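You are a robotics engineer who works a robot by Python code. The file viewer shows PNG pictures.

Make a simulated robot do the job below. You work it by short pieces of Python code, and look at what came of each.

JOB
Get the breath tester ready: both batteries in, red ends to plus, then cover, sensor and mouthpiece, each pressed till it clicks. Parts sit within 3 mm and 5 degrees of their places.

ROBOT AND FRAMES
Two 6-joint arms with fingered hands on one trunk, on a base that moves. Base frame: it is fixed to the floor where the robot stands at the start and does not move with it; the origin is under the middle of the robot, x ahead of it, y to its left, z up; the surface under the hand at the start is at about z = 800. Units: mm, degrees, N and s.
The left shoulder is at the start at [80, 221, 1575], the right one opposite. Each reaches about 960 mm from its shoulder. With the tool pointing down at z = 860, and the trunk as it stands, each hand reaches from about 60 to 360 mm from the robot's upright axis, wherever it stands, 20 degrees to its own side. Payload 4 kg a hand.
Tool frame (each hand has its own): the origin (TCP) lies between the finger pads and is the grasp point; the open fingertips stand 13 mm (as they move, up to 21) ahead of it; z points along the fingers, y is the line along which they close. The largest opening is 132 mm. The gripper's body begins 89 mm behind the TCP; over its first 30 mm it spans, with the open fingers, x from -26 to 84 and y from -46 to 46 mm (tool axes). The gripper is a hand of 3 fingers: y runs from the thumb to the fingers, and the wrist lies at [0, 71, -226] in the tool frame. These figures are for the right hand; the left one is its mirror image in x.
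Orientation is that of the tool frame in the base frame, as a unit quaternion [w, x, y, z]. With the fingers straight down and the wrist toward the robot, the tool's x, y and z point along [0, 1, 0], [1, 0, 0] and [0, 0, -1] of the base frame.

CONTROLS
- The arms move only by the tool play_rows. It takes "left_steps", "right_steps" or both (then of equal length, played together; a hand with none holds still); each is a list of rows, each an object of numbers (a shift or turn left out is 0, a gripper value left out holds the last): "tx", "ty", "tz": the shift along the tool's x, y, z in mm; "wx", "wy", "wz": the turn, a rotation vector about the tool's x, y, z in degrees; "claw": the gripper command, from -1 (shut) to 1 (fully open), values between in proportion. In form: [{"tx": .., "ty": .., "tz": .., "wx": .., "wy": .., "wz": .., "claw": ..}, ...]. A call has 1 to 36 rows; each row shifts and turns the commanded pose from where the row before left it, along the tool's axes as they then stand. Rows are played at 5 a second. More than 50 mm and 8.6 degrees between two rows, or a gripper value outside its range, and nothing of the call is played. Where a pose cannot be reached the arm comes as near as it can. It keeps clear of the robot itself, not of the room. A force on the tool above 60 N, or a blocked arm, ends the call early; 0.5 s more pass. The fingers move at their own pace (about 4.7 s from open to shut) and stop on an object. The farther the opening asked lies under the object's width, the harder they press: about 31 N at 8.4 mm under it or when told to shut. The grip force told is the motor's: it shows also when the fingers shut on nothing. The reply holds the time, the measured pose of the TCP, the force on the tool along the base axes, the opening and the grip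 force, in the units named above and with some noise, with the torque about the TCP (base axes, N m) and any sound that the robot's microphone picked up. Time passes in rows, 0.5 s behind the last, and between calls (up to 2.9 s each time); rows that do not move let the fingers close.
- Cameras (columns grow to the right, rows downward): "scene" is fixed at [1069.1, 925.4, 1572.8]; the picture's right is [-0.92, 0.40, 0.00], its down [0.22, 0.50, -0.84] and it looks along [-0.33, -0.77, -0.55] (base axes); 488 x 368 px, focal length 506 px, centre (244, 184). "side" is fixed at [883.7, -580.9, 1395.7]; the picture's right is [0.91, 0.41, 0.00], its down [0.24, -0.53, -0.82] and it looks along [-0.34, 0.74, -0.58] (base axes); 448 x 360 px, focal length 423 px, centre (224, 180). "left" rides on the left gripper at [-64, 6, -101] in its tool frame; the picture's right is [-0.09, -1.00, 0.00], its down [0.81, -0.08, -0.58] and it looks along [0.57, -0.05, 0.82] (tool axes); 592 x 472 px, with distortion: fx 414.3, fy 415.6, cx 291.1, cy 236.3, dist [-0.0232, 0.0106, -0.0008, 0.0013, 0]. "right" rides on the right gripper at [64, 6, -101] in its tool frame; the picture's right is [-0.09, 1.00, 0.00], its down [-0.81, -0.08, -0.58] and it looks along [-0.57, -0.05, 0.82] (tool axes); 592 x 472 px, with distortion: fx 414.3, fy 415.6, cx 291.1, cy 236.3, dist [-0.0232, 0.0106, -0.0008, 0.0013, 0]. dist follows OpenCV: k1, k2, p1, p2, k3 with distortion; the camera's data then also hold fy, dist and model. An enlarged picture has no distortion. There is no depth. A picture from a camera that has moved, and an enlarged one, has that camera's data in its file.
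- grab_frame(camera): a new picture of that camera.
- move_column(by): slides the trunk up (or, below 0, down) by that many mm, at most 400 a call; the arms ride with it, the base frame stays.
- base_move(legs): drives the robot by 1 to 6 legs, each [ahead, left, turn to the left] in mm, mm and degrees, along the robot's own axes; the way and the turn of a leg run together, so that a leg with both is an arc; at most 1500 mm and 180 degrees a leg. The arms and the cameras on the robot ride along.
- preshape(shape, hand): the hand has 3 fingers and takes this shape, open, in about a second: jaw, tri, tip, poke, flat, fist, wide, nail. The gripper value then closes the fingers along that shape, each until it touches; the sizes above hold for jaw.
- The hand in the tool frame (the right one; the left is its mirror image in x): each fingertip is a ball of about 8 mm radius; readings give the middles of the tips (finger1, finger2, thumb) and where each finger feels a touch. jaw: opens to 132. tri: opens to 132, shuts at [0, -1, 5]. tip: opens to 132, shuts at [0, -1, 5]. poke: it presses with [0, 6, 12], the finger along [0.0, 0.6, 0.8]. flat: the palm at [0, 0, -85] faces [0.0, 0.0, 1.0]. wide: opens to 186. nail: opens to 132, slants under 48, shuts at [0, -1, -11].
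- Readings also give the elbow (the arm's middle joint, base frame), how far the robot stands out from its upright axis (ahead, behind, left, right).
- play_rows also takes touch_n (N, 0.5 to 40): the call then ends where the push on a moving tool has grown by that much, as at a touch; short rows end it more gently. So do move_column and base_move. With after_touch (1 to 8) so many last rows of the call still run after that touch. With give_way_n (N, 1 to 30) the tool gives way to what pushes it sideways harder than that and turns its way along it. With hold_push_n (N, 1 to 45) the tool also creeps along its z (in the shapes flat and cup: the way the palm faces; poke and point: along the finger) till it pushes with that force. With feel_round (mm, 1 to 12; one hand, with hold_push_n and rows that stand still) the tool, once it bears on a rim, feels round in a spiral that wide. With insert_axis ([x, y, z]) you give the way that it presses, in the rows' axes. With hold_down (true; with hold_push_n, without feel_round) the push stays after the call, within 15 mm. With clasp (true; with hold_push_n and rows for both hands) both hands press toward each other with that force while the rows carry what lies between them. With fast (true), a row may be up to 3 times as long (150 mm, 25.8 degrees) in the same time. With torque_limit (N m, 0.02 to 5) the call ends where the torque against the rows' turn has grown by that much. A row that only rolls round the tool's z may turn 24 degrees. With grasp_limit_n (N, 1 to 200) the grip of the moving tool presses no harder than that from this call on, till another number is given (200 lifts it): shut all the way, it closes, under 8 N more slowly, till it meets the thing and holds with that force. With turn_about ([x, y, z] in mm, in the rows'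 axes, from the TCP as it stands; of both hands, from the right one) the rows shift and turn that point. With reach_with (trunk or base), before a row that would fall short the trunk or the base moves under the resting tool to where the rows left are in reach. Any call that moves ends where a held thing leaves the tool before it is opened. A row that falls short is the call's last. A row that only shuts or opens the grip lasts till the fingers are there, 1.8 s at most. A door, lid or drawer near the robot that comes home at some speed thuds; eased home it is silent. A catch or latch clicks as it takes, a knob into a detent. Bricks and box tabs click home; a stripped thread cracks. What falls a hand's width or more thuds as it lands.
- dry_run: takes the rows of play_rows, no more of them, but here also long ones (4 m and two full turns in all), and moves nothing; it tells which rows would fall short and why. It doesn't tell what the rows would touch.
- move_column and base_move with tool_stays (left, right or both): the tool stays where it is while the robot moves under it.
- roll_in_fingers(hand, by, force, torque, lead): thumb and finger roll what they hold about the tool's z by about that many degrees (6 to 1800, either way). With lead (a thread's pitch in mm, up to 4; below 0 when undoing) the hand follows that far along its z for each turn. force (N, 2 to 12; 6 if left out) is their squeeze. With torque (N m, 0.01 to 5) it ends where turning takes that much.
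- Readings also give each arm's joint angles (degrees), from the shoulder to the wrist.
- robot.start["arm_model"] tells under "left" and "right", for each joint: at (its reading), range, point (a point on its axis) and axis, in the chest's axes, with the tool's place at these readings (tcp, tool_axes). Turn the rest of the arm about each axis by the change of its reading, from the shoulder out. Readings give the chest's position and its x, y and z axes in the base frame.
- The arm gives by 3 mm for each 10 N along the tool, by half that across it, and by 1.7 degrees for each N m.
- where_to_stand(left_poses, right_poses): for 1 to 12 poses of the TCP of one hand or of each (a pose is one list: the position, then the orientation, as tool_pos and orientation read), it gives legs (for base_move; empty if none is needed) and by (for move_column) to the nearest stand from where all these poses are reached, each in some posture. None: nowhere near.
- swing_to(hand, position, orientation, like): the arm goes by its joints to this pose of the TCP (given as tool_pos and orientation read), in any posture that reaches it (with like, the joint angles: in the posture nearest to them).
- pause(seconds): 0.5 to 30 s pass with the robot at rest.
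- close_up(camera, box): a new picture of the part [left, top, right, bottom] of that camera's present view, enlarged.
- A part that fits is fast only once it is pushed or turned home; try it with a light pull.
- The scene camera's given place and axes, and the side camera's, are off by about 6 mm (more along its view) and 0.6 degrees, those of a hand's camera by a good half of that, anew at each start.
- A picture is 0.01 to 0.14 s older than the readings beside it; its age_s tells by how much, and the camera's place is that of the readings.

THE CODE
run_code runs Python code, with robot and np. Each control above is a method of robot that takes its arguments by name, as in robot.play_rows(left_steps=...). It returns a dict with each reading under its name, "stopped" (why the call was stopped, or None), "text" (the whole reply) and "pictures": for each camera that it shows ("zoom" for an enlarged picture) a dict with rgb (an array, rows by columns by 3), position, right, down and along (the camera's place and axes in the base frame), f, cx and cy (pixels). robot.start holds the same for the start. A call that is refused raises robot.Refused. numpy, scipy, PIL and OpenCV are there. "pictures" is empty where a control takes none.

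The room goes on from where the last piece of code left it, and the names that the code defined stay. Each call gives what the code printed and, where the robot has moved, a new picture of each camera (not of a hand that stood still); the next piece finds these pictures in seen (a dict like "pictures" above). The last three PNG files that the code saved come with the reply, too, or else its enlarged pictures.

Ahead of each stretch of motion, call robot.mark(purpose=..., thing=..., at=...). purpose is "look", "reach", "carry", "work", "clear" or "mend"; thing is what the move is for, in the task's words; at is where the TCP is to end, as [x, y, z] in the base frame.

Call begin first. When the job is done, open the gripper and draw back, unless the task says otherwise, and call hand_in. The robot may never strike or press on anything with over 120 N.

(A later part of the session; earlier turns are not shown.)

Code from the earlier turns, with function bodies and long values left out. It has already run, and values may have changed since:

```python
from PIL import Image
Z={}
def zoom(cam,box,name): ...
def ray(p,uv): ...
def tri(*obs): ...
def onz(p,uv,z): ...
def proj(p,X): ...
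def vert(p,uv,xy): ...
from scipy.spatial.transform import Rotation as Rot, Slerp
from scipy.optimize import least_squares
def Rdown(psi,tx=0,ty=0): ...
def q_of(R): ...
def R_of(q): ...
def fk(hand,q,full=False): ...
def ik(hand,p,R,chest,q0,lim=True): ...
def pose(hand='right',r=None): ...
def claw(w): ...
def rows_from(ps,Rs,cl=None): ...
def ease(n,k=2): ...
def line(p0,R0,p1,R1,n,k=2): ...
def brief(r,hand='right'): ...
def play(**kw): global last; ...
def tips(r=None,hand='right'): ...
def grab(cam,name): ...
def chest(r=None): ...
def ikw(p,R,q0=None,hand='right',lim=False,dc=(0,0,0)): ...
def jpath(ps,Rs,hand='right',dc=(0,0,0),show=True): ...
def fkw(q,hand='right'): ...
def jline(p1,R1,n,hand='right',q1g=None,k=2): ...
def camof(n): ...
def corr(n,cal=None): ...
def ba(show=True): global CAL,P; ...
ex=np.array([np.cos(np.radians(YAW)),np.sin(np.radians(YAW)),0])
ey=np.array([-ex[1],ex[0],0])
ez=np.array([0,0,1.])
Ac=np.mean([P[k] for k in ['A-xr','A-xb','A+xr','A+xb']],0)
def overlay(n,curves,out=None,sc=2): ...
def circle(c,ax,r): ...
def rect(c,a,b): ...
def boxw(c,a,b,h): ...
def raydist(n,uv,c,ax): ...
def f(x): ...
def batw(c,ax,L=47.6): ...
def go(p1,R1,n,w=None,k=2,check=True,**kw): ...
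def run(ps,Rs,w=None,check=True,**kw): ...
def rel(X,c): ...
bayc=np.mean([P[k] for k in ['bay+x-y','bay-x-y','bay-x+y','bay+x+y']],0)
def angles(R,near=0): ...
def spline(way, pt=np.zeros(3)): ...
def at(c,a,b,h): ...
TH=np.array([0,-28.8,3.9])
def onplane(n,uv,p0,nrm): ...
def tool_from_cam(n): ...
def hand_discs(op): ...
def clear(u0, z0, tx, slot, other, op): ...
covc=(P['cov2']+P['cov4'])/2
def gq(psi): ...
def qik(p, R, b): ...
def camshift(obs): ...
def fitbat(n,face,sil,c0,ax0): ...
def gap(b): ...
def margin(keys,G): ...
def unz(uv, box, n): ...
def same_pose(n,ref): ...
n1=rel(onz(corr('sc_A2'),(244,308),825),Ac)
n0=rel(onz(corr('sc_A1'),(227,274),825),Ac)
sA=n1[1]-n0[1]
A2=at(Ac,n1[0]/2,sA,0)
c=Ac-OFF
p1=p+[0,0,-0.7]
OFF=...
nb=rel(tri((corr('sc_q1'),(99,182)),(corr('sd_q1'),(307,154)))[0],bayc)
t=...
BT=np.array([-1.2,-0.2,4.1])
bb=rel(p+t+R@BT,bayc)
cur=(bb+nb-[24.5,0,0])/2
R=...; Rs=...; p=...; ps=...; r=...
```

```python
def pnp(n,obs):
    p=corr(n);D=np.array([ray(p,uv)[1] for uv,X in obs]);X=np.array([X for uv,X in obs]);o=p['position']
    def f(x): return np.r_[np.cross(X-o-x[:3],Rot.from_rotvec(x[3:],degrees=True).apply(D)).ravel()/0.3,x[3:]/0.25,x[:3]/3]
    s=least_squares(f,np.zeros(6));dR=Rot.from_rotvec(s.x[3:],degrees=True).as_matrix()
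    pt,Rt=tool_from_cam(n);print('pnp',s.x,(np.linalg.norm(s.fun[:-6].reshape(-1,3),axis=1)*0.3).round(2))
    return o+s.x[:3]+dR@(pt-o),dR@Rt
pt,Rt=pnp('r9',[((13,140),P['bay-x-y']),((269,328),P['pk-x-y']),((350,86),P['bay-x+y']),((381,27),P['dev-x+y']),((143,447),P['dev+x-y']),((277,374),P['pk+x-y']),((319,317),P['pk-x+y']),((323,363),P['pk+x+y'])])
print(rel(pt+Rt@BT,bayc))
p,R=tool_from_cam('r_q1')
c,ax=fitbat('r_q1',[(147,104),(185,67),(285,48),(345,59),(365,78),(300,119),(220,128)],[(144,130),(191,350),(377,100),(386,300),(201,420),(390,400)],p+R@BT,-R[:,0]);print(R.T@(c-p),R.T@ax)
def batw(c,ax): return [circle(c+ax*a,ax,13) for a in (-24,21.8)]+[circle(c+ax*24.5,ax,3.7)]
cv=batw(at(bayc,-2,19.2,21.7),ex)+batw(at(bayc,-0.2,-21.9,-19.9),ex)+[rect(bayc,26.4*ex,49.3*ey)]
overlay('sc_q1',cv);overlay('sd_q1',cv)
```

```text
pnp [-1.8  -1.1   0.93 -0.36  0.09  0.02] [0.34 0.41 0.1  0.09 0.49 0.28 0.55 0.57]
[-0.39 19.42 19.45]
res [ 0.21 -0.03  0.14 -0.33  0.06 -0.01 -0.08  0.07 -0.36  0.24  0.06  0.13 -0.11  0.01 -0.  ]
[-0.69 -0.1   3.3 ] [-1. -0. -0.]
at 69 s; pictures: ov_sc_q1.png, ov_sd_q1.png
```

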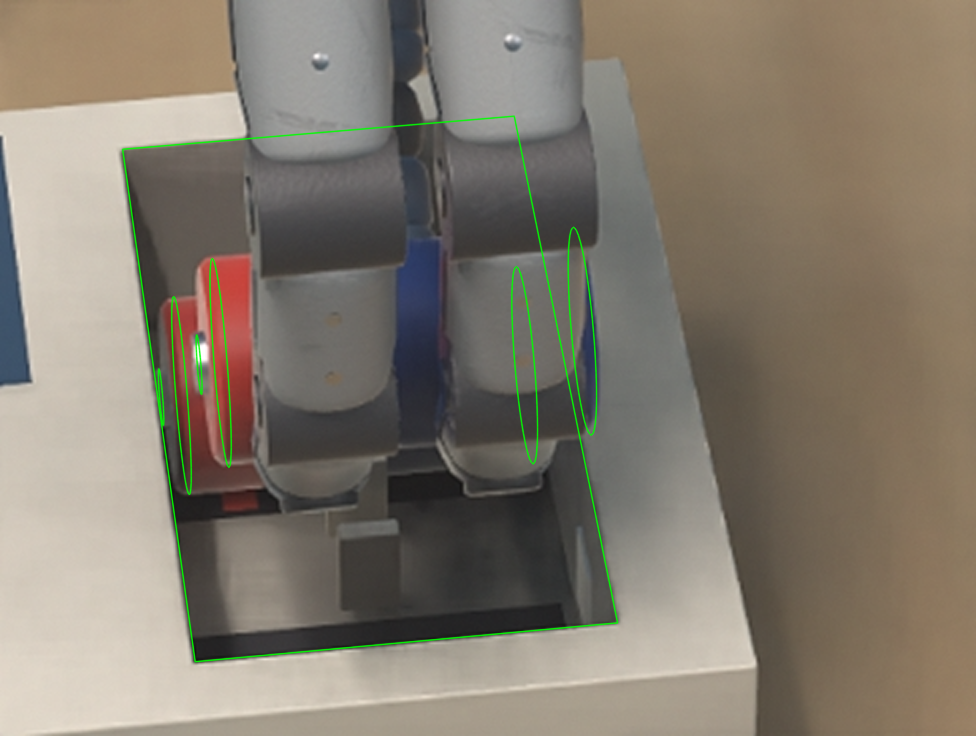

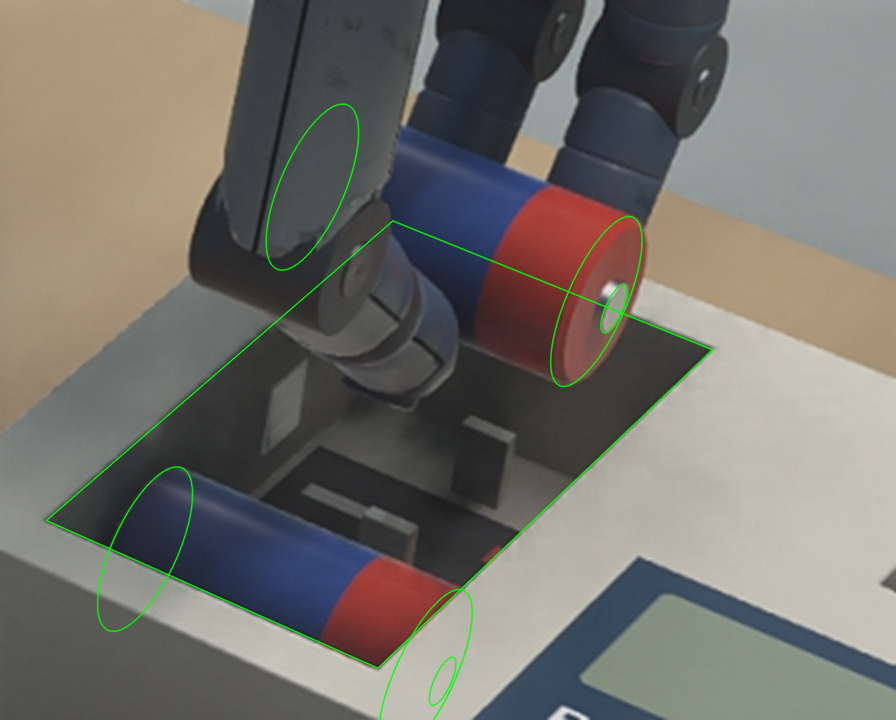

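```python
BT=np.array([-0.3,-0.1,3.2]);cur=np.array([-1.7,19.2,21.4])
p,R=pose();c0=p+R@BT;d=np.array([-0.1,19.8,-4])-cur
ps,Rs=spline([(2,at(c0,d[0],d[1],-5),(74.4,-15,0)),(8,at(c0,*d),(74.4,-17,0))],BT)
r=run(ps,Rs,touch_n=2)
p,R=pose();cur2=cur+rel(p+R@BT,c0);print(cur2)
zoom('scene',[210,236,270,281],'sc_q2')
zoom('side',[298,156,358,204],'sd_q2')
zoom('right',[60,40,460,360],'r_q2')
```

```text
t 71.2 stop None | p [780.6 200.1 857.8] psi 73.9 z [ 0.08  0.28 -0.96] F [-0.6, 0.0, -0.6] T [0.05, 0.01, -0.01] w 23.4 g 12.1
   tips [[11.9, 18.5, 5.2], [-11.9, 18.0, 4.6], [1.0, -18.9, 3.5]] q [9.4, 16.6, 0.0, 73.8, -20.1, -101.9, -60.6] chest [147.8, 240.8, 1480.5] base [143.6, 239.4, 24.7]
    right_touch : [[11.7, 14.2, 4.5], [-12.2, 13.7, 5.1], [0.1, -13.2, 3.5]]
    right joints allow a turn about the tool's z of : [40.0, -100.0]
[ 0.3  19.68 -2.86]
sc_q2 {'position': array([1069.1,  925.4, 1572.8]), 'right': array([-0.92,  0.4 ,  0.  ]), 'down': array([ 0.22,  0.5 , -0.84]), 'along': array([-0.33, -0.77, -0.55]), 'f': 4111.7, 'cx': 276.5, 'cy': -421.9, 'age_s': 0.122, 'rgb': (368, 488, 3)}
sd_q2 {'position': array([ 883.7, -580.9, 1395.7]), 'right': array([0.91, 0.41, 0.  ]), 'down': array([ 0.24, -0.53, -0.82]), 'along': array([-0.34,  0.74, -0.58]), 'f': 3157.6, 'cx': -552.5, 'cy': 180.0, 'age_s': 0.106, 'rgb': (360, 448, 3)}
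r_q2 {'position': array([711.2, 195.5, 956.2]), 'right': array([0.35, 0.89, 0.29]), 'down': array([ 0.71, -0.46,  0.53]), 'along': array([ 0.6 ,  0.02, -0.8 ]), 'f': 607.9, 'cx': 343.0, 'cy': 291.5, 'age_s': 0.097, 'rgb': (476, 592, 3)}
at 71 s; pictures: scene, right, side, sc_q2.png, sd_q2.png, r_q2.png
```

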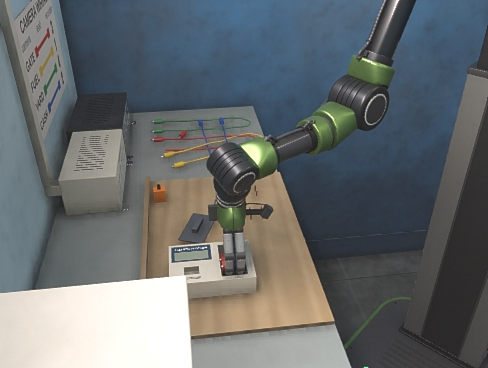

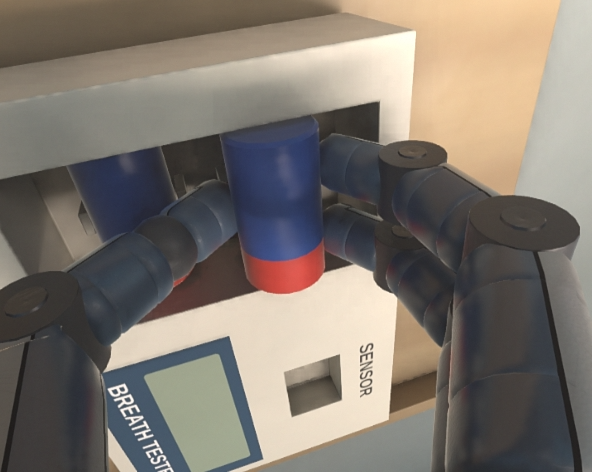

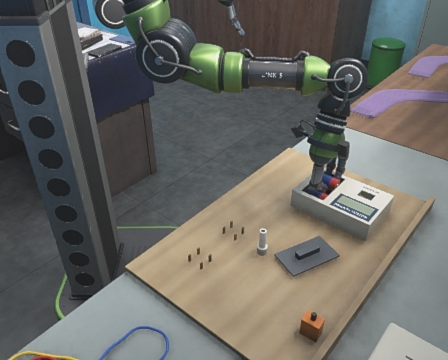

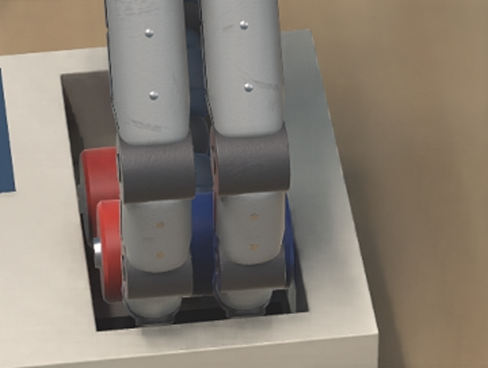

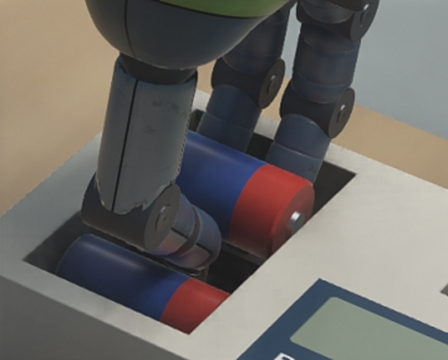

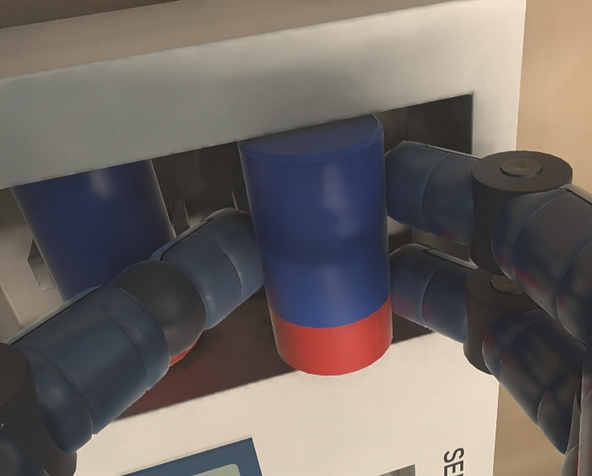

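```python
print('nub',rel(tri((corr('sc_q2'),(95,253)),(corr('sd_q2'),(298,219)))[0],bayc))
p,R=pose()
robot.mark(purpose="clear",thing="second battery",at=p.tolist())
r=play(right_steps=[dict(tz=1,ty=-0.4,claw=claw(28)),dict(ty=-0.3),{}])
zoom('scene',[210,236,270,281],'sc_q3')
zoom('side',[298,156,358,204],'sd_q3')
zoom('right',[60,40,460,360],'r_q3')
```

```text
nub [23.65 19.78 -1.18]
t 71.9 stop None | p [780.6 200.9 857.2] psi 73.9 z [ 0.08  0.28 -0.96] F [-1.0, 1.8, 0.4] T [-0.01, 0.02, -0.07] w 25.6 g 0.0
   tips [[12.4, 20.9, 5.5], [-12.1, 19.6, 4.8], [0.1, -20.7, 2.6]] q [9.4, 16.7, 0.0, 73.2, -20.1, -101.6, -60.5] chest [147.4, 241.2, 1480.6] base [143.5, 239.4, 24.7]
    right_touch : [[11.9, 23.0, 5.2], [-11.0, 22.9, 6.6], [0.0, -26.3, 0.8]]
    right joints allow a turn about the tool's z of : [40.0, -100.0]
sc_q3 {'position': array([1069.1,  925.4, 1572.8]), 'right': array([-0.92,  0.4 ,  0.  ]), 'down': array([ 0.22,  0.5 , -0.84]), 'along': array([-0.33, -0.77, -0.55]), 'f': 4111.7, 'cx': 276.5, 'cy': -421.9, 'age_s': 0.125, 'rgb': (368, 488, 3)}
sd_q3 {'position': array([ 883.7, -580.9, 1395.7]), 'right': array([0.91, 0.41, 0.  ]), 'down': array([ 0.24, -0.53, -0.82]), 'along': array([-0.34,  0.74, -0.58]), 'f': 3157.6, 'cx': -552.5, 'cy': 180.0, 'age_s': 0.109, 'rgb': (360, 448, 3)}
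r_q3 {'position': array([712.8, 197.3, 955.7]), 'right': array([0.35, 0.89, 0.29]), 'down': array([ 0.71, -0.46,  0.53]), 'along': array([ 0.6 ,  0.02, -0.8 ]), 'f': 607.9, 'cx': 343.0, 'cy': 291.5, 'age_s': 0.099, 'rgb': (476, 592, 3)}
at 72 s; pictures: scene, side, sc_q3.png, sd_q3.png, r_q3.png
```

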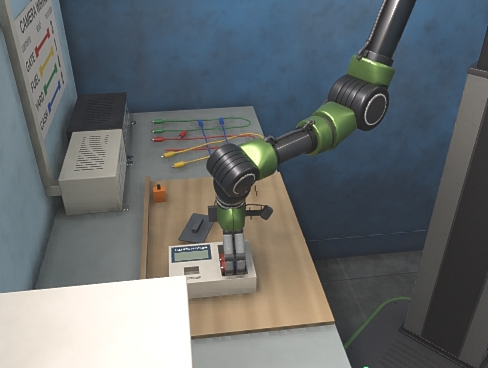

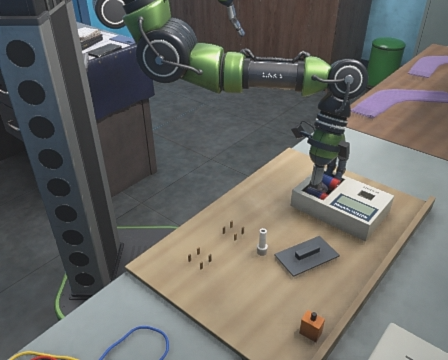

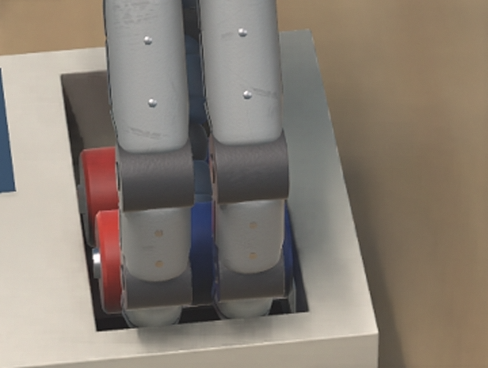

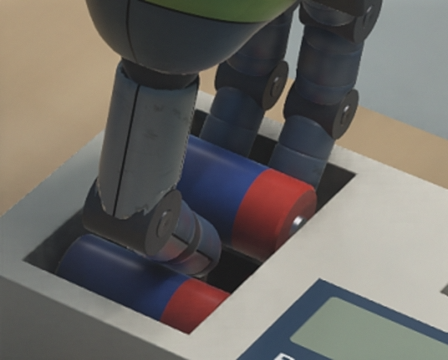

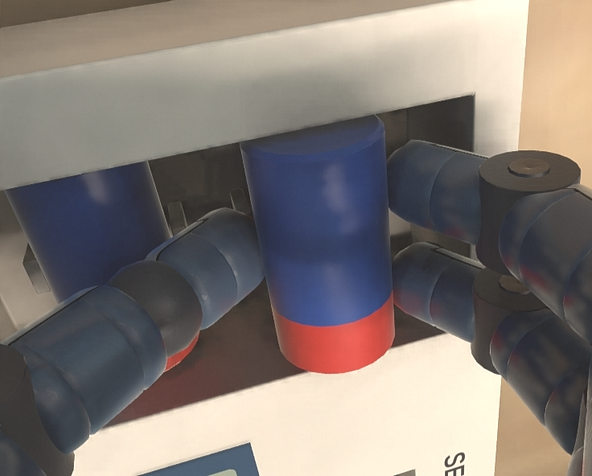

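```python
r=play(right_steps=[dict(tz=-1.5),dict(tz=-1.5,claw=claw(31.2)),{},{}])
zoom('scene',[210,236,270,281],'sc_q4')
zoom('side',[298,156,358,204],'sd_q4')
zoom('right',[60,40,460,360],'r_q4')
```

```text
t 73.0 stop None | p [781.  200.4 859.4] psi 73.9 z [ 0.09  0.28 -0.96] F [1.8, 3.2, 1.9] T [0.02, 0.01, 0.0] w 31.4 g 0.2
   tips [[11.7, 21.8, 5.8], [-11.9, 21.9, 4.7], [0.8, -22.4, 3.1]] q [9.5, 16.5, 0.0, 74.0, -20.1, -102.0, -60.7] chest [147.8, 241.4, 1480.5] base [143.6, 239.4, 24.7]
    left_mean force : [-0.22, 0.21, -0.18]
    right_mean force : [0.78, 3.03, 1.46]
    right_touch : [None, None, [-0.3, -34.0, 1.7]]
    right joints allow a turn about the tool's z of : [40.0, -100.0]
sc_q4 {'position': array([1069.1,  925.4, 1572.8]), 'right': array([-0.92,  0.4 ,  0.  ]), 'down': array([ 0.22,  0.5 , -0.84]), 'along': array([-0.33, -0.77, -0.55]), 'f': 4111.7, 'cx': 276.5, 'cy': -421.9, 'age_s': 0.096, 'rgb': (368, 488, 3)}
sd_q4 {'position': array([ 883.7, -580.9, 1395.7]), 'right': array([0.91, 0.41, 0.  ]), 'down': array([ 0.24, -0.53, -0.82]), 'along': array([-0.34,  0.74, -0.58]), 'f': 3157.6, 'cx': -552.5, 'cy': 180.0, 'age_s': 0.113, 'rgb': (360, 448, 3)}
r_q4 {'position': array([712.5, 195.6, 957.3]), 'right': array([0.35, 0.89, 0.29]), 'down': array([ 0.71, -0.45,  0.53]), 'along': array([ 0.61,  0.02, -0.8 ]), 'f': 607.9, 'cx': 343.0, 'cy': 291.5, 'age_s': 0.104, 'rgb': (476, 592, 3)}
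at 73 s; pictures: scene, right, side, sc_q4.png, sd_q4.png, r_q4.png
```

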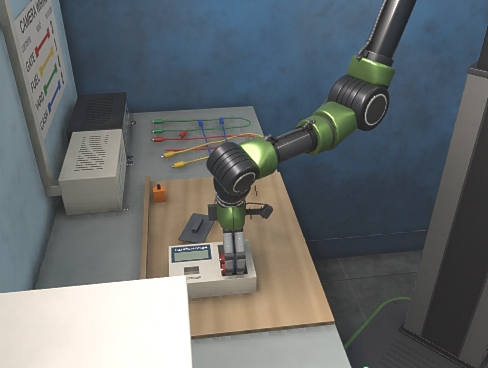

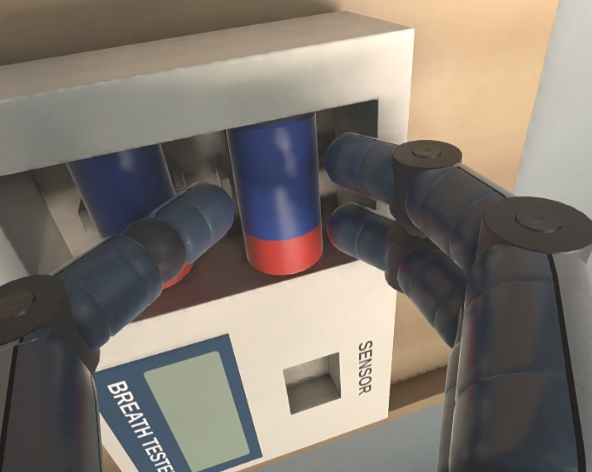

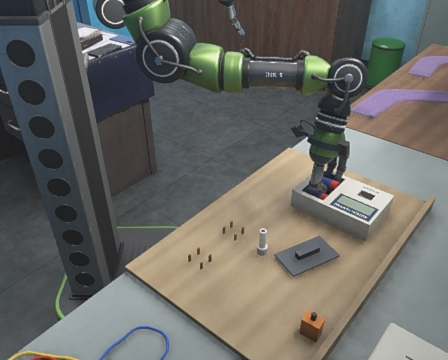

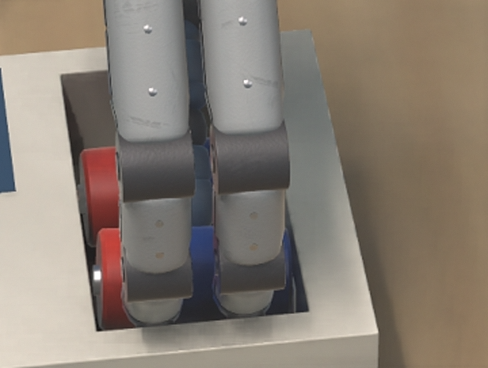

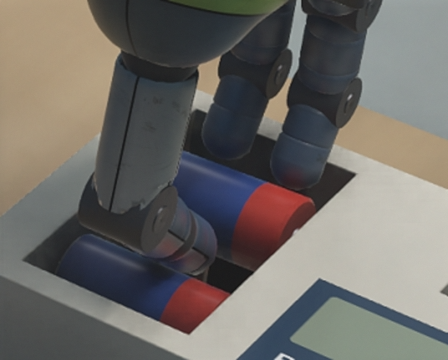

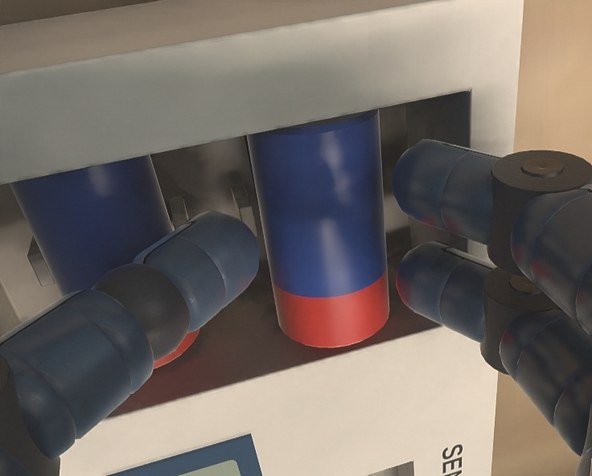

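```python
print('nub',rel(onplane('sc_q4',(94,281),at(bayc,0,21.9,0),ey),bayc))
p,R=pose();c0=p+R@BT
ps,Rs=spline([(3,at(c0,0,-0.5,14),(74.4,-10,0)),(8,at(c0,0.4,1.6,16),(74.4,0,0))],BT)
robot.mark(purpose="reach",thing="second battery",at=ps[-1].tolist())
r=run(ps,Rs,w=[None]*3+[0]*5)
zoom('right',[60,40,460,360],'r_q5')
if not r['stopped'] and np.linalg.norm(r['right_wrist_force'])<3:
    p,R=pose();print(rel(p,bayc))
    robot.mark(purpose="work",thing="second battery",at=(p+[0,0,-14]).tolist())
    r=play(right_steps=[dict(tz=2)]*12,touch_n=22)
zoom('scene',[210,236,270,281],'sc_q6')
zoom('right',[60,40,460,360],'r_q6')
```

```text
nub [24.66 21.9  -8.9 ]
t 75.2 stop None | p [781.8 201.3 874.3] psi 74.7 z [-0.  0. -1.] F [0.3, -0.7, 0.0] T [0.01, -0.01, -0.02] w 0.0 g 10.8
   tips [[11.6, 4.9, 4.8], [-11.8, 5.3, 5.5], [-0.1, -8.4, 3.7]] q [3.0, 23.8, 0.0, 64.2, -33.2, -111.2, -58.7] chest [147.9, 241.2, 1480.5] base [143.6, 239.4, 24.7]
    right joints allow a turn about the tool's z of : [10.0, -110.0]
r_q5 {'position': array([721.4, 225.1, 976.6]), 'right': array([ 0.35,  0.94, -0.  ]), 'down': array([ 0.77, -0.29,  0.57]), 'along': array([ 0.53, -0.2 , -0.82]), 'f': 607.9, 'cx': 343.0, 'cy': 291.5, 'age_s': 0.129, 'rgb': (476, 592, 3)}
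[ 2.94 21.93 14.87]
t 78.3 stop stopped in row 12 (right hand): the force on the tool changed by as much as was asked; the commanded pose now lies on the row's line, as far along as the tool got | p [782.4 201.5 862.9] psi 74.5 z [-0.01 -0.   -1.  ] F [-2.4, -2.0, 6.3] T [-0.01, -0.02, -0.01] w 0.0 g 7.5
   tips [[12.1, 0.0, 3.3], [-12.8, 0.2, 3.1], [0.2, -7.3, 3.1]] q [3.0, 24.5, 0.0, 60.9, -32.8, -109.3, -57.2] chest [147.4, 240.8, 1480.3] base [143.6, 239.4, 24.7]
    right joints allow a turn about the tool's z of : [20.0, -110.0]
    heard : snap
    stopped in row 12 (right hand) : the force on the tool changed by as much as was asked; the commanded pose now lies on the row's line, as far along as the tool got
sc_q6 {'position': array([1069.1,  925.4, 1572.8]), 'right': array([-0.92,  0.4 ,  0.  ]), 'down': array([ 0.22,  0.5 , -0.84]), 'along': array([-0.33, -0.77, -0.55]), 'f': 4111.7, 'cx': 276.5, 'cy': -421.9, 'age_s': 0.117, 'rgb': (368, 488, 3)}
r_q6 {'position': array([722.4, 224.8, 964. ]), 'right': array([ 0.35,  0.94, -0.  ]), 'down': array([ 0.77, -0.29,  0.57]), 'along': array([ 0.53, -0.2 , -0.82]), 'f': 607.9, 'cx': 343.0, 'cy': 291.5, 'age_s': 0.124, 'rgb': (476, 592, 3)}
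at 78 s; pictures: scene, right, side, r_q5.png, sc_q6.png, r_q6.png
```

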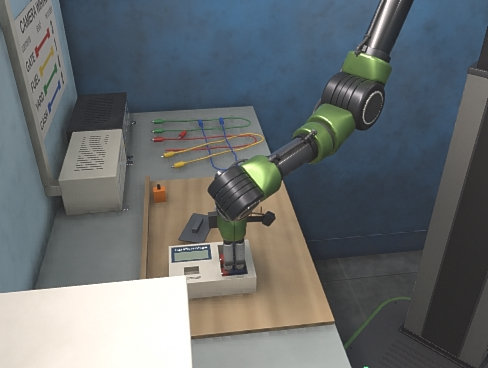

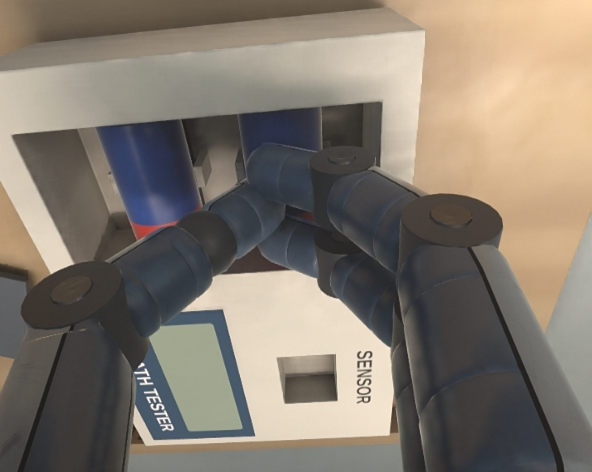

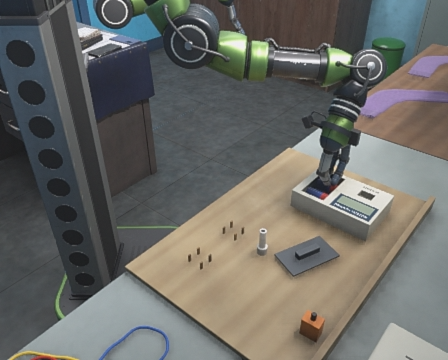

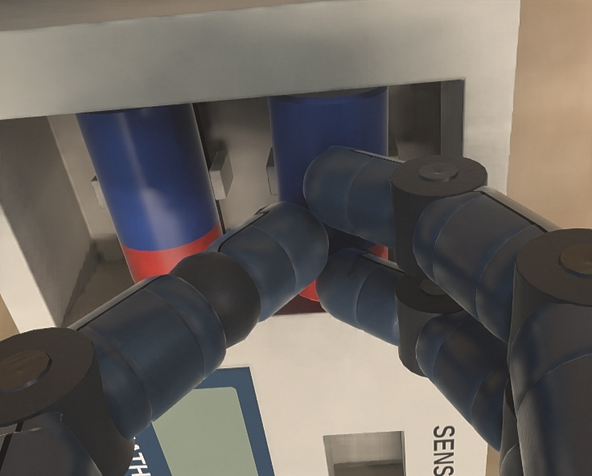

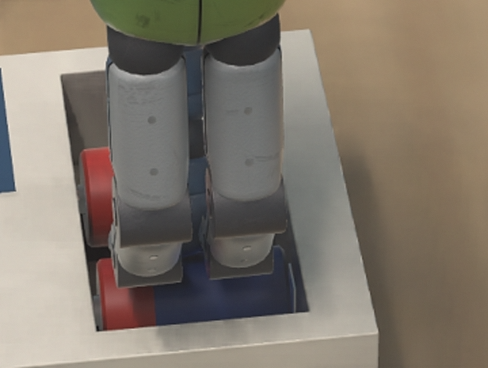

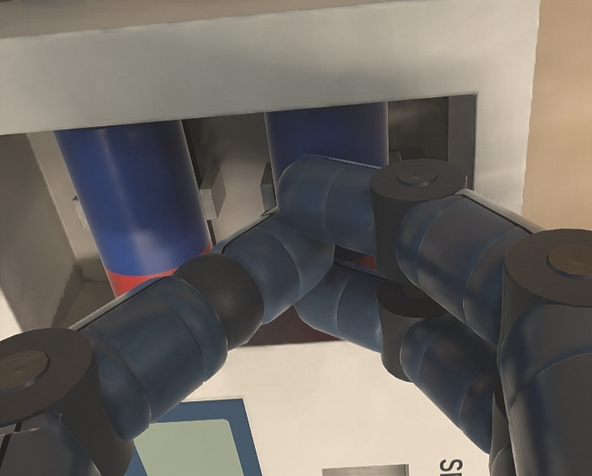

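```python
print('nub',rel(onplane('sc_q6',(95,311),at(bayc,0,21.9,0),ey),bayc))
cl_=P['cov4']-P['cov1'];cs_=P['cov1']-P['cov2'];print(np.linalg.norm(cl_),np.linalg.norm(cs_),np.degrees(np.arctan2(cl_[1],cl_[0])),np.degrees(np.arctan2(cs_[1],cs_[0])))
cyaw=52.65
def uv_(a): a=np.radians(a);return np.array([np.cos(a),np.sin(a),0])
def covw(c,yaw):
    l,s=uv_(yaw),uv_(yaw-90)
    return boxw(c,53.3*l,30.4*s,-3*ez)+boxw(c,25*l,6*s,14*ez)+[rect(c-8*ez,48.7*l,25.8*s)]
overlay('sc_cov',covw(covc,cyaw));overlay('sd_cov',covw(covc,cyaw))
Image.fromarray(Z['r7']['rgb']).save('r7b.png')
```

```text
nub [ 24.62  21.9  -19.22]
106.11988516779762 60.722263054715405 52.55761212325353 -37.118503324983585
at 78 s; pictures: ov_sc_cov.png, ov_sd_cov.png, r7b.png
```

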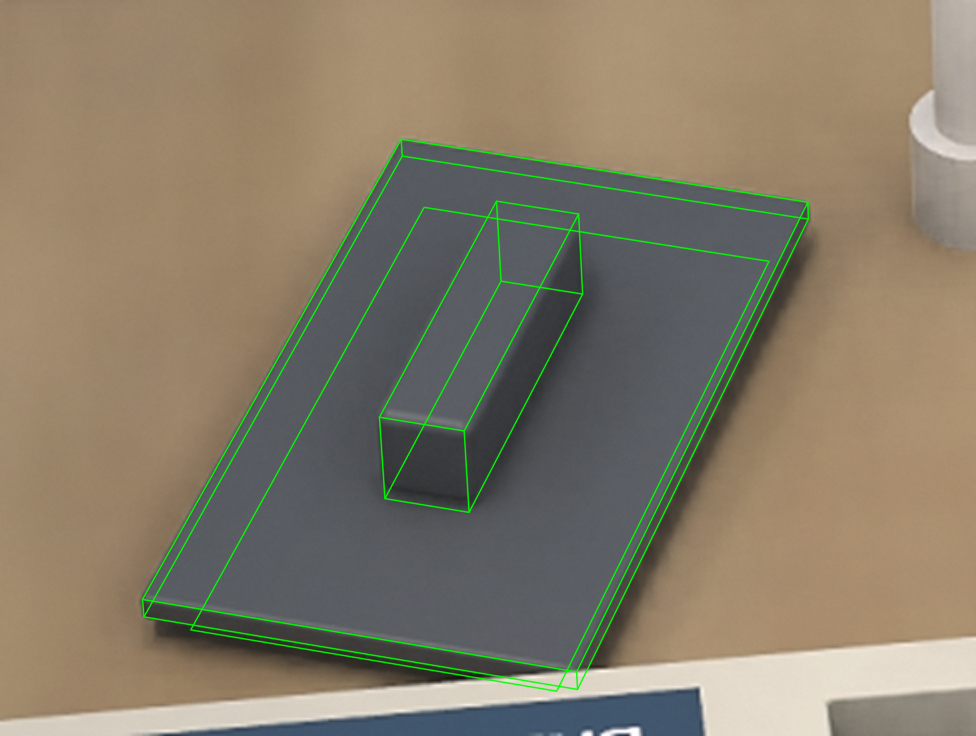

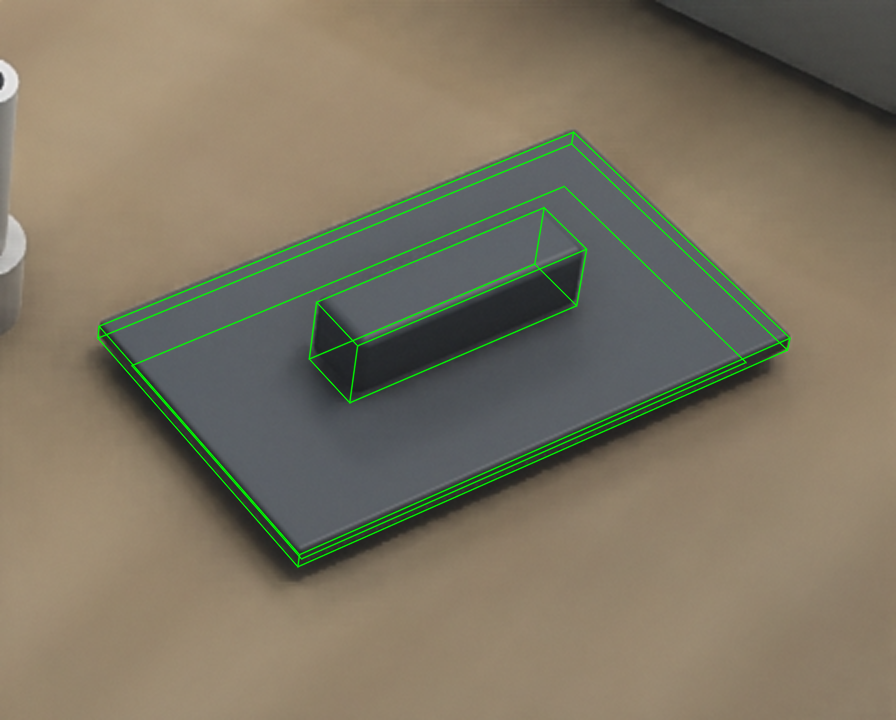

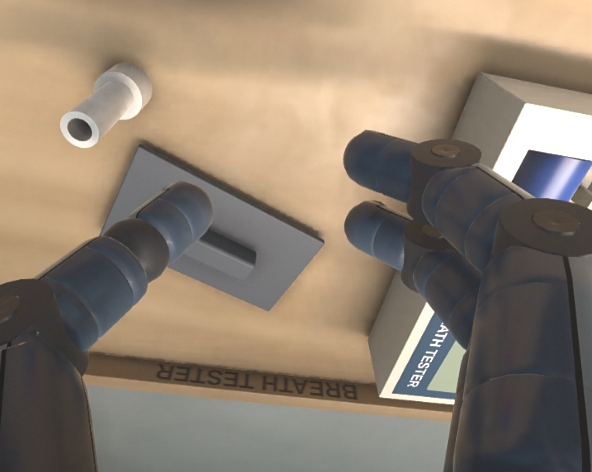

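```python
covc[2]=820
OFF=-2*ex-0.8*ey+1.0*ez
pg=covc+[0,0,16]-OFF
robot.mark(purpose="reach",thing="cover",at=pg.tolist())
p,R=pose()
ps,Rs=spline([(3,p+[0,0,28],(76,0,0)),(8,np.array([786,110,902]),(108,-1,0)),(14,pg+[0,3,42],(141,-2.5,0)),(18,pg+[0,0,7],(142.65,-2.5,0))])
r=run(ps,Rs,w=[None]*3+[27]*15)
zoom('scene',[165,195,235,248],'sc_c1')
zoom('side',[267,218,347,282],'sd_c1')
zoom('scene',[205,235,265,280],'sc_bay2')
```

```text
t 82.4 stop None | p [792.6   3.2 839.7] psi -217.1 z [-0.03  0.03 -1.  ] F [0.3, 0.2, 0.4] T [0.0, 0.01, 0.0] w 27.5 g 0.1
   tips [[11.5, 22.0, 5.6], [-11.9, 21.5, 4.9], [-0.8, -21.9, 3.2]] q [29.6, 8.1, 0.0, 80.7, -22.1, -57.7, -140.8] chest [146.8, 239.2, 1480.4] base [143.6, 239.4, 24.7]
    right joints allow a turn about the tool's z of : [140.0, -20.0]
sc_c1 {'position': array([1069.1,  925.4, 1572.8]), 'right': array([-0.92,  0.4 ,  0.  ]), 'down': array([ 0.22,  0.5 , -0.84]), 'along': array([-0.33, -0.77, -0.55]), 'f': 3510.1, 'cx': 549.5, 'cy': -76.4, 'age_s': 0.116, 'rgb': (368, 488, 3)}
sd_c1 {'position': array([ 883.7, -580.9, 1395.7]), 'right': array([0.91, 0.41, 0.  ]), 'down': array([ 0.24, -0.53, -0.82]), 'along': array([-0.34,  0.74, -0.58]), 'f': 2368.2, 'cx': -240.8, 'cy': -212.0, 'age_s': 0.1, 'rgb': (360, 448, 3)}
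sc_bay2 {'position': array([1069.1,  925.4, 1572.8]), 'right': array([-0.92,  0.4 ,  0.  ]), 'down': array([ 0.22,  0.5 , -0.84]), 'along': array([-0.33, -0.77, -0.55]), 'f': 4111.7, 'cx': 317.2, 'cy': -413.8, 'age_s': 0.116, 'rgb': (368, 488, 3)}
at 82 s; pictures: scene, right, side, sc_c1.png, sd_c1.png, sc_bay2.png
```

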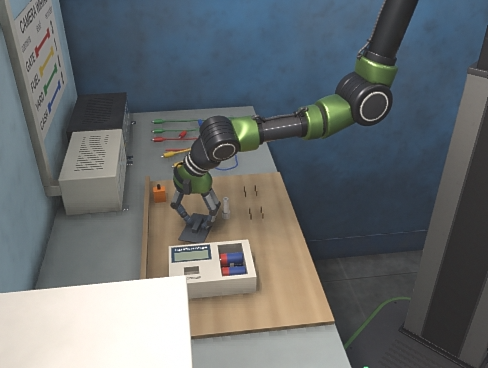

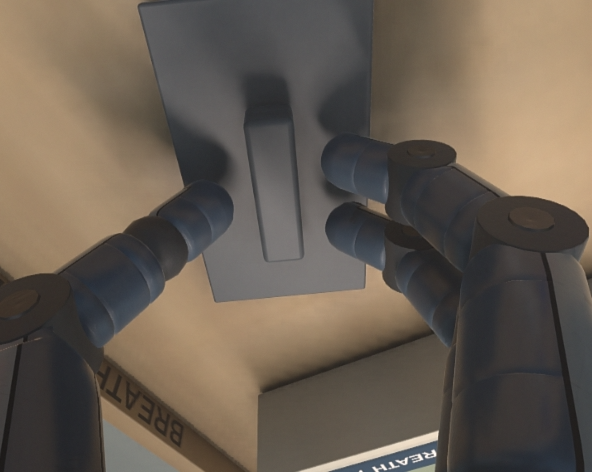

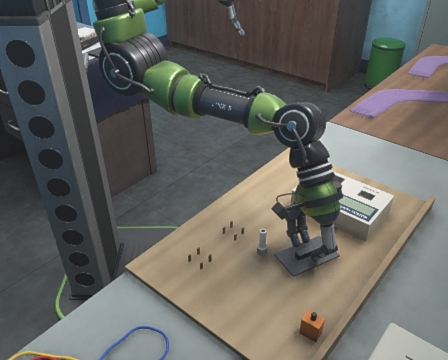

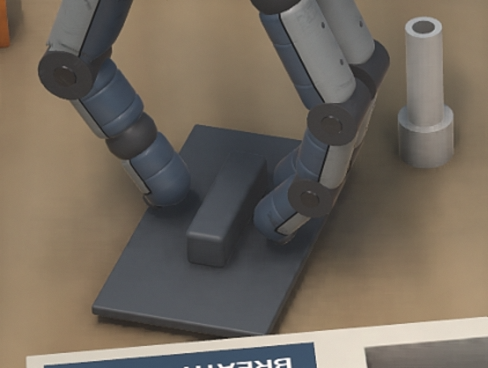

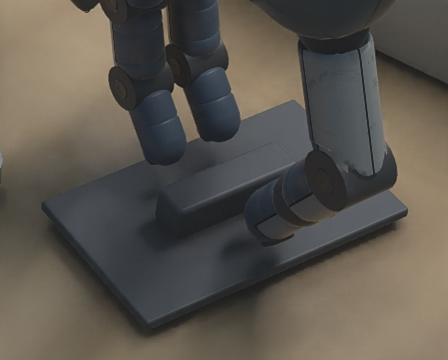

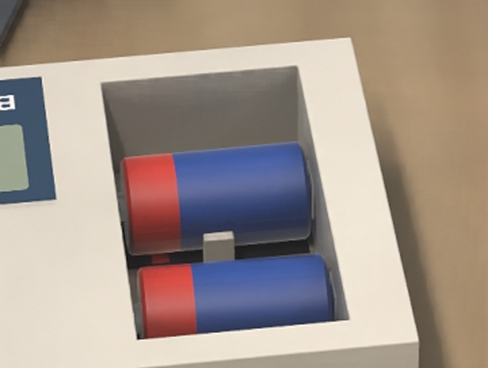

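```python
Z['r10']=seen['right']
l,s=uv_(cyaw),uv_(cyaw-90)
pt,Rt=pnp('r10',[((138,4),covc-53.3*l+30.4*s),((215,302),covc+53.3*l+30.4*s),((366,289),covc+53.3*l-30.4*s)])
p,R=pose();print('OFF',rel(pt-p,0),'cover in tool',Rt.T@(covc-pt))
d=Rt.T@(covc-pt)
r=play(right_steps=[dict(tx=float(np.clip(d[0],-2,2)),ty=float(np.clip(d[1]+0.8,-2,2)),tz=1.5)]+[dict(tz=1.3)]*6,touch_n=2)
r=play(right_steps=[dict(claw=-1)]+[{}]*5,grasp_limit_n=14)
zoom('scene',[165,195,235,248],'sc_c2')
zoom('right',[130,60,430,300],'r_c2')
```

```text
pnp [-2.35  0.33  1.19 -0.06 -0.06  0.19] [0.14 0.37 0.25]
OFF [-2.46 -1.13  0.66] cover in tool [ 0.24 -0.86 20.34]
t 84.0 stop stopped in row 6 (right hand): the force on the tool changed by as much as was asked; the commanded pose now lies on the row's line, as far along as the tool got | p [792.2   2.3 835.6] psi -217.0 z [-0.03  0.03 -1.  ] F [-0.5, -0.1, 0.8] T [0.0, -0.02, 0.0] w 26.7 g 0.0
   tips [[11.5, 22.0, 5.6], [-11.9, 21.5, 4.9], [-0.8, -21.9, 3.2]] q [29.5, 8.2, 0.0, 79.9, -22.4, -57.0, -140.3] chest [146.7, 239.3, 1480.4] base [143.6, 239.4, 24.7]
    right_touch : [None, None, [3.9, -24.2, 14.8]]
    right joints allow a turn about the tool's z of : [320.0, -20.0]
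    stopped in row 6 (right hand) : the force on the tool changed by as much as was asked; the commanded pose now lies on the row's line, as far along as the tool got
t 86.2 stop None | p [792.    4.  835.3] psi -217.1 z [-0.03  0.04 -1.  ] F [-0.5, 0.8, 0.5] T [0.03, 0.02, 0.01] w 10.6 g 14.1
   tips [[12.2, 14.3, 4.8], [-12.1, 14.5, 5.3], [0.2, -11.2, 2.9]] q [29.6, 8.2, 0.0, 79.8, -22.3, -57.0, -140.4] chest [146.8, 239.3, 1480.4] base [143.6, 239.4, 24.7]
    left_mean force : [0.07, 0.07, -0.06]
    right_mean force : [0.08, 0.09, 0.89]
    right_touch : [[11.7, 8.1, 5.2], [-11.1, 7.8, 5.1], [0.3, -5.8, 3.9]]
    right joints allow a turn about the tool's z of : [320.0, -20.0]
sc_c2 {'position': array([1069.1,  925.4, 1572.8]), 'right': array([-0.92,  0.4 ,  0.  ]), 'down': array([ 0.22,  0.5 , -0.84]), 'along': array([-0.33, -0.77, -0.55]), 'f': 3510.1, 'cx': 549.5, 'cy': -76.4, 'age_s': 0.114, 'rgb': (368, 488, 3)}
r_c2 {'position': array([751.9, -48.7, 936.2]), 'right': array([-0.74,  0.68,  0.04]), 'down': array([0.57, 0.58, 0.58]), 'along': array([ 0.37,  0.45, -0.81]), 'f': 812.7, 'cx': 318.5, 'cy': 348.7, 'age_s': 0.122, 'rgb': (476, 592, 3)}
at 86 s; pictures: scene, right, side, sc_c2.png, r_c2.png
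```

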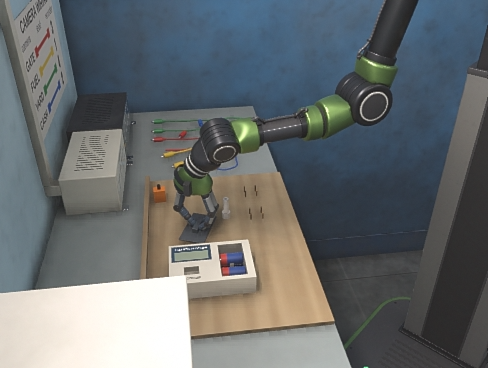

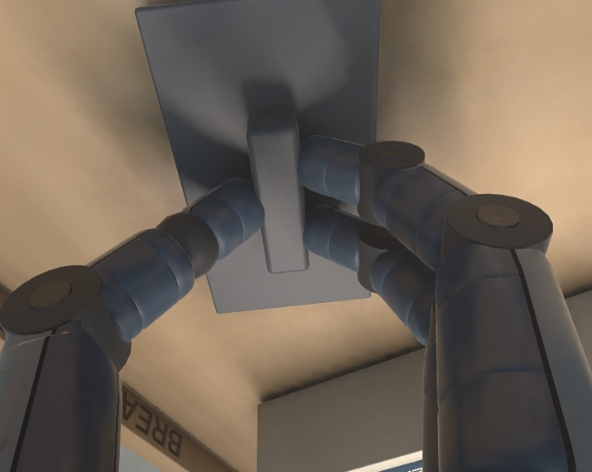

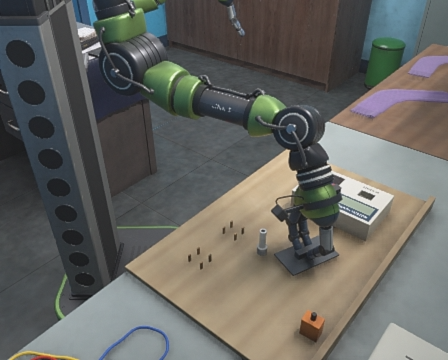

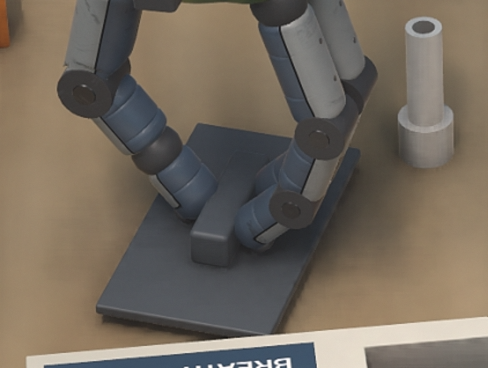

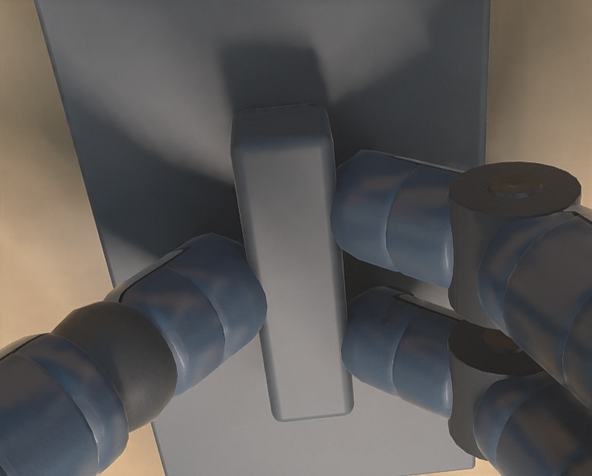

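```python
Z['r11']=seen['right']
robot.mark(purpose="carry",thing="cover",at=(bayc+[0,0,19]).tolist())
CT=np.array([0,0.8,16.3])
p,R=pose();c0=p+R@CT
r=go(p+[0,0,14],None,3,k=1)
if r['right_gripper_width']>9 and all(x is not None for x in r.get('right_touch',[None])):
    OFF=-2.4*ex-1.1*ey+1.0*ez
    ps,Rs=spline([(4,c0+[-1,12,58],(145,-2.5,0)),(8,at(bayc,32,-90,28),(154,-2.5,0)),(13,at(bayc-OFF,0,-2,24),(164.4,-2.5,0)),(15,at(bayc-OFF,0,0,20),(164.4,-2.5,0))],CT)
    r=run(ps,Rs)
zoom('scene',[200,222,272,276],'sc_c3')
zoom('side',[288,152,360,210],'sd_c3')
```

```text
t 87.2 stop None | p [791.7   2.9 847.8] psi -217.1 z [-0.03  0.04 -1.  ] F [0.0, -1.2, -1.4] T [0.01, 0.01, -0.02] w 10.9 g 13.9
   tips [[12.2, 14.3, 4.8], [-12.1, 14.5, 5.3], [0.2, -11.2, 2.9]] q [29.4, 7.8, 0.0, 82.7, -21.9, -59.3, -141.3] chest [146.8, 239.3, 1480.4] base [143.6, 239.4, 24.7]
    right_touch : [[12.0, 7.9, 3.9], [-11.2, 7.6, 4.3], [-0.3, -5.8, 4.2]]
    right joints allow a turn about the tool's z of : [110.0, -20.0]
t 90.6 stop None | p [776.8 180.5 896. ] psi -195.9 z [-0.04  0.01 -1.  ] F [0.1, -0.1, -1.1] T [-0.02, 0.03, 0.0] w 10.9 g 13.5
   tips [[12.2, 12.6, 4.2], [-11.6, 12.8, 5.0], [0.2, -11.2, 2.9]] q [7.6, 6.5, 0.0, 91.9, -21.3, -67.0, -144.2] chest [148.1, 239.3, 1481.1] base [143.6, 239.4, 24.7]
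    right_touch : [[12.2, 7.6, 4.8], [-11.0, 8.6, 5.9], [0.3, -7.2, 4.0]]
    right joints allow a turn about the tool's z of : [90.0, -20.0]
sc_c3 {'position': array([1069.1,  925.4, 1572.8]), 'right': array([-0.92,  0.4 ,  0.  ]), 'down': array([ 0.22,  0.5 , -0.84]), 'along': array([-0.33, -0.77, -0.55]), 'f': 3426.4, 'cx': 298.2, 'cy': -256.6, 'age_s': 0.098, 'rgb': (368, 488, 3)}
sd_c3 {'position': array([ 883.7, -580.9, 1395.7]), 'right': array([0.91, 0.41, 0.  ]), 'down': array([ 0.24, -0.53, -0.82]), 'along': array([-0.34,  0.74, -0.58]), 'f': 2624.9, 'cx': -396.7, 'cy': 173.8, 'age_s': 0.115, 'rgb': (360, 448, 3)}
at 91 s; pictures: scene, right, side, sc_c3.png, sd_c3.png
```

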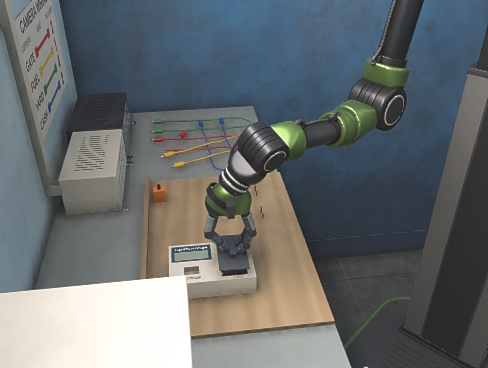

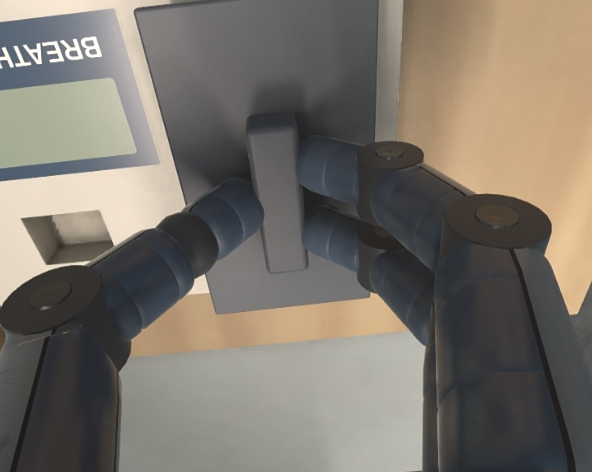

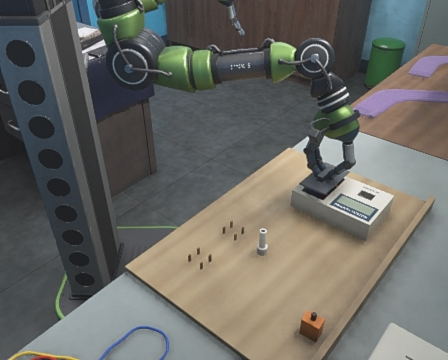

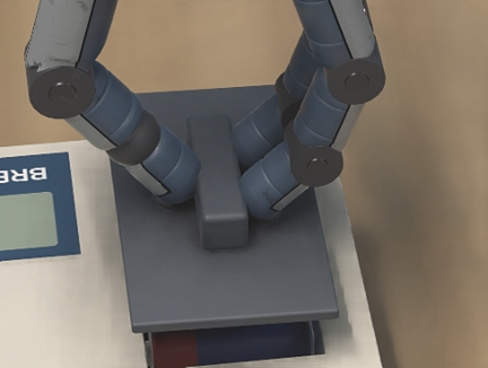

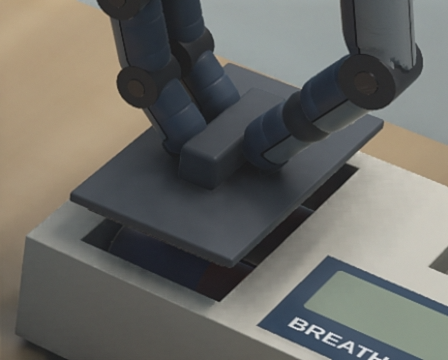

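```python
Z['r12']=seen['right']
RD=np.stack([ex,ey,ez],1)
def fitrigid(obs,c0,R0=RD,prior=5):
    rs=[(ray(corr(n),uv),np.array(X,float)) for n,uv,X in obs]
    def f(x):
        R=R0@Rot.from_rotvec(x[3:],degrees=True).as_matrix();c=c0+R0@x[:3]
        return np.r_[np.concatenate([np.cross(c+R@X-o,d) for (o,d),X in rs]),x[3:]*0.3/prior]
    s=least_squares(f,np.zeros(6));print('fit',s.x,np.linalg.norm(s.fun[:-3].reshape(-1,3),axis=1).round(2));return s.x
a,b=30.35,53.1
x=fitrigid([('sc_c3',(132,326),(a,b,0)),('sc_c3',(339,311),(-a,b,0)),('sd_c3',(70,194),(-a,-b,0)),('sd_c3',(232,261),(a,-b,0)),('sd_c3',(384,120),(a,b,0)),('sd_c3',(228,62),(-a,b,0))],bayc)
print('bay check',rel(onz(corr('sd_c3'),(80,240),859.43),bayc),rel(onz(corr('sd_c3'),(219,302),859.43),bayc),rel(onz(corr('sd_c3'),(359,168),859.43),bayc),rel(onz(corr('sc_c3'),(325,354),859.43),bayc))
lab1=onz(corr('sc_bay'),(42,77),859.5);lab2=onz(corr('sc_bay'),(56,199),859.5)
pt,Rt=pnp('r12',[((21,218),P['pk+x-y']),((99,209),P['pk-x-y']),((43,265),P['pk+x+y']),((113,9),lab1),((160,163),lab2)])
p,R=tool_from_cam('r12')
xh=fitrigid([('r12',(135,8),(a,-b,0)),('r12',(217,314),(a,b,0)),('r12',(370,297),(-a,b,0))],bayc,prior=0.5)
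ct=R.T@(bayc+RD@xh[:3]-p);print('cover in tool',ct,'rel bay',rel(pt+Rt@ct,bayc))
```

```text
fit [ 0.14 -0.69 20.64 -0.02 -1.21 -0.25] [0.48 0.08 0.2  0.11 0.07 0.33]
bay check [-26.95 -49.57  -0.  ] [ 26.35 -49.6   -0.  ] [26.08 50.07 -0.  ] [-26.5   49.14  -0.  ]
pnp [-4.08 -1.67  0.6  -0.01  0.06  0.24] [0.44 0.56 0.9  0.44 0.63]
fit [ 3.34  1.27 20.37  0.19 -0.48 -0.17] [0.15 0.31 0.27]
cover in tool [-0.03 -0.17 15.62] rel bay [-0.5  -1.46 20.94]
at 91 s; pictures: none, as the robot has not moved
```

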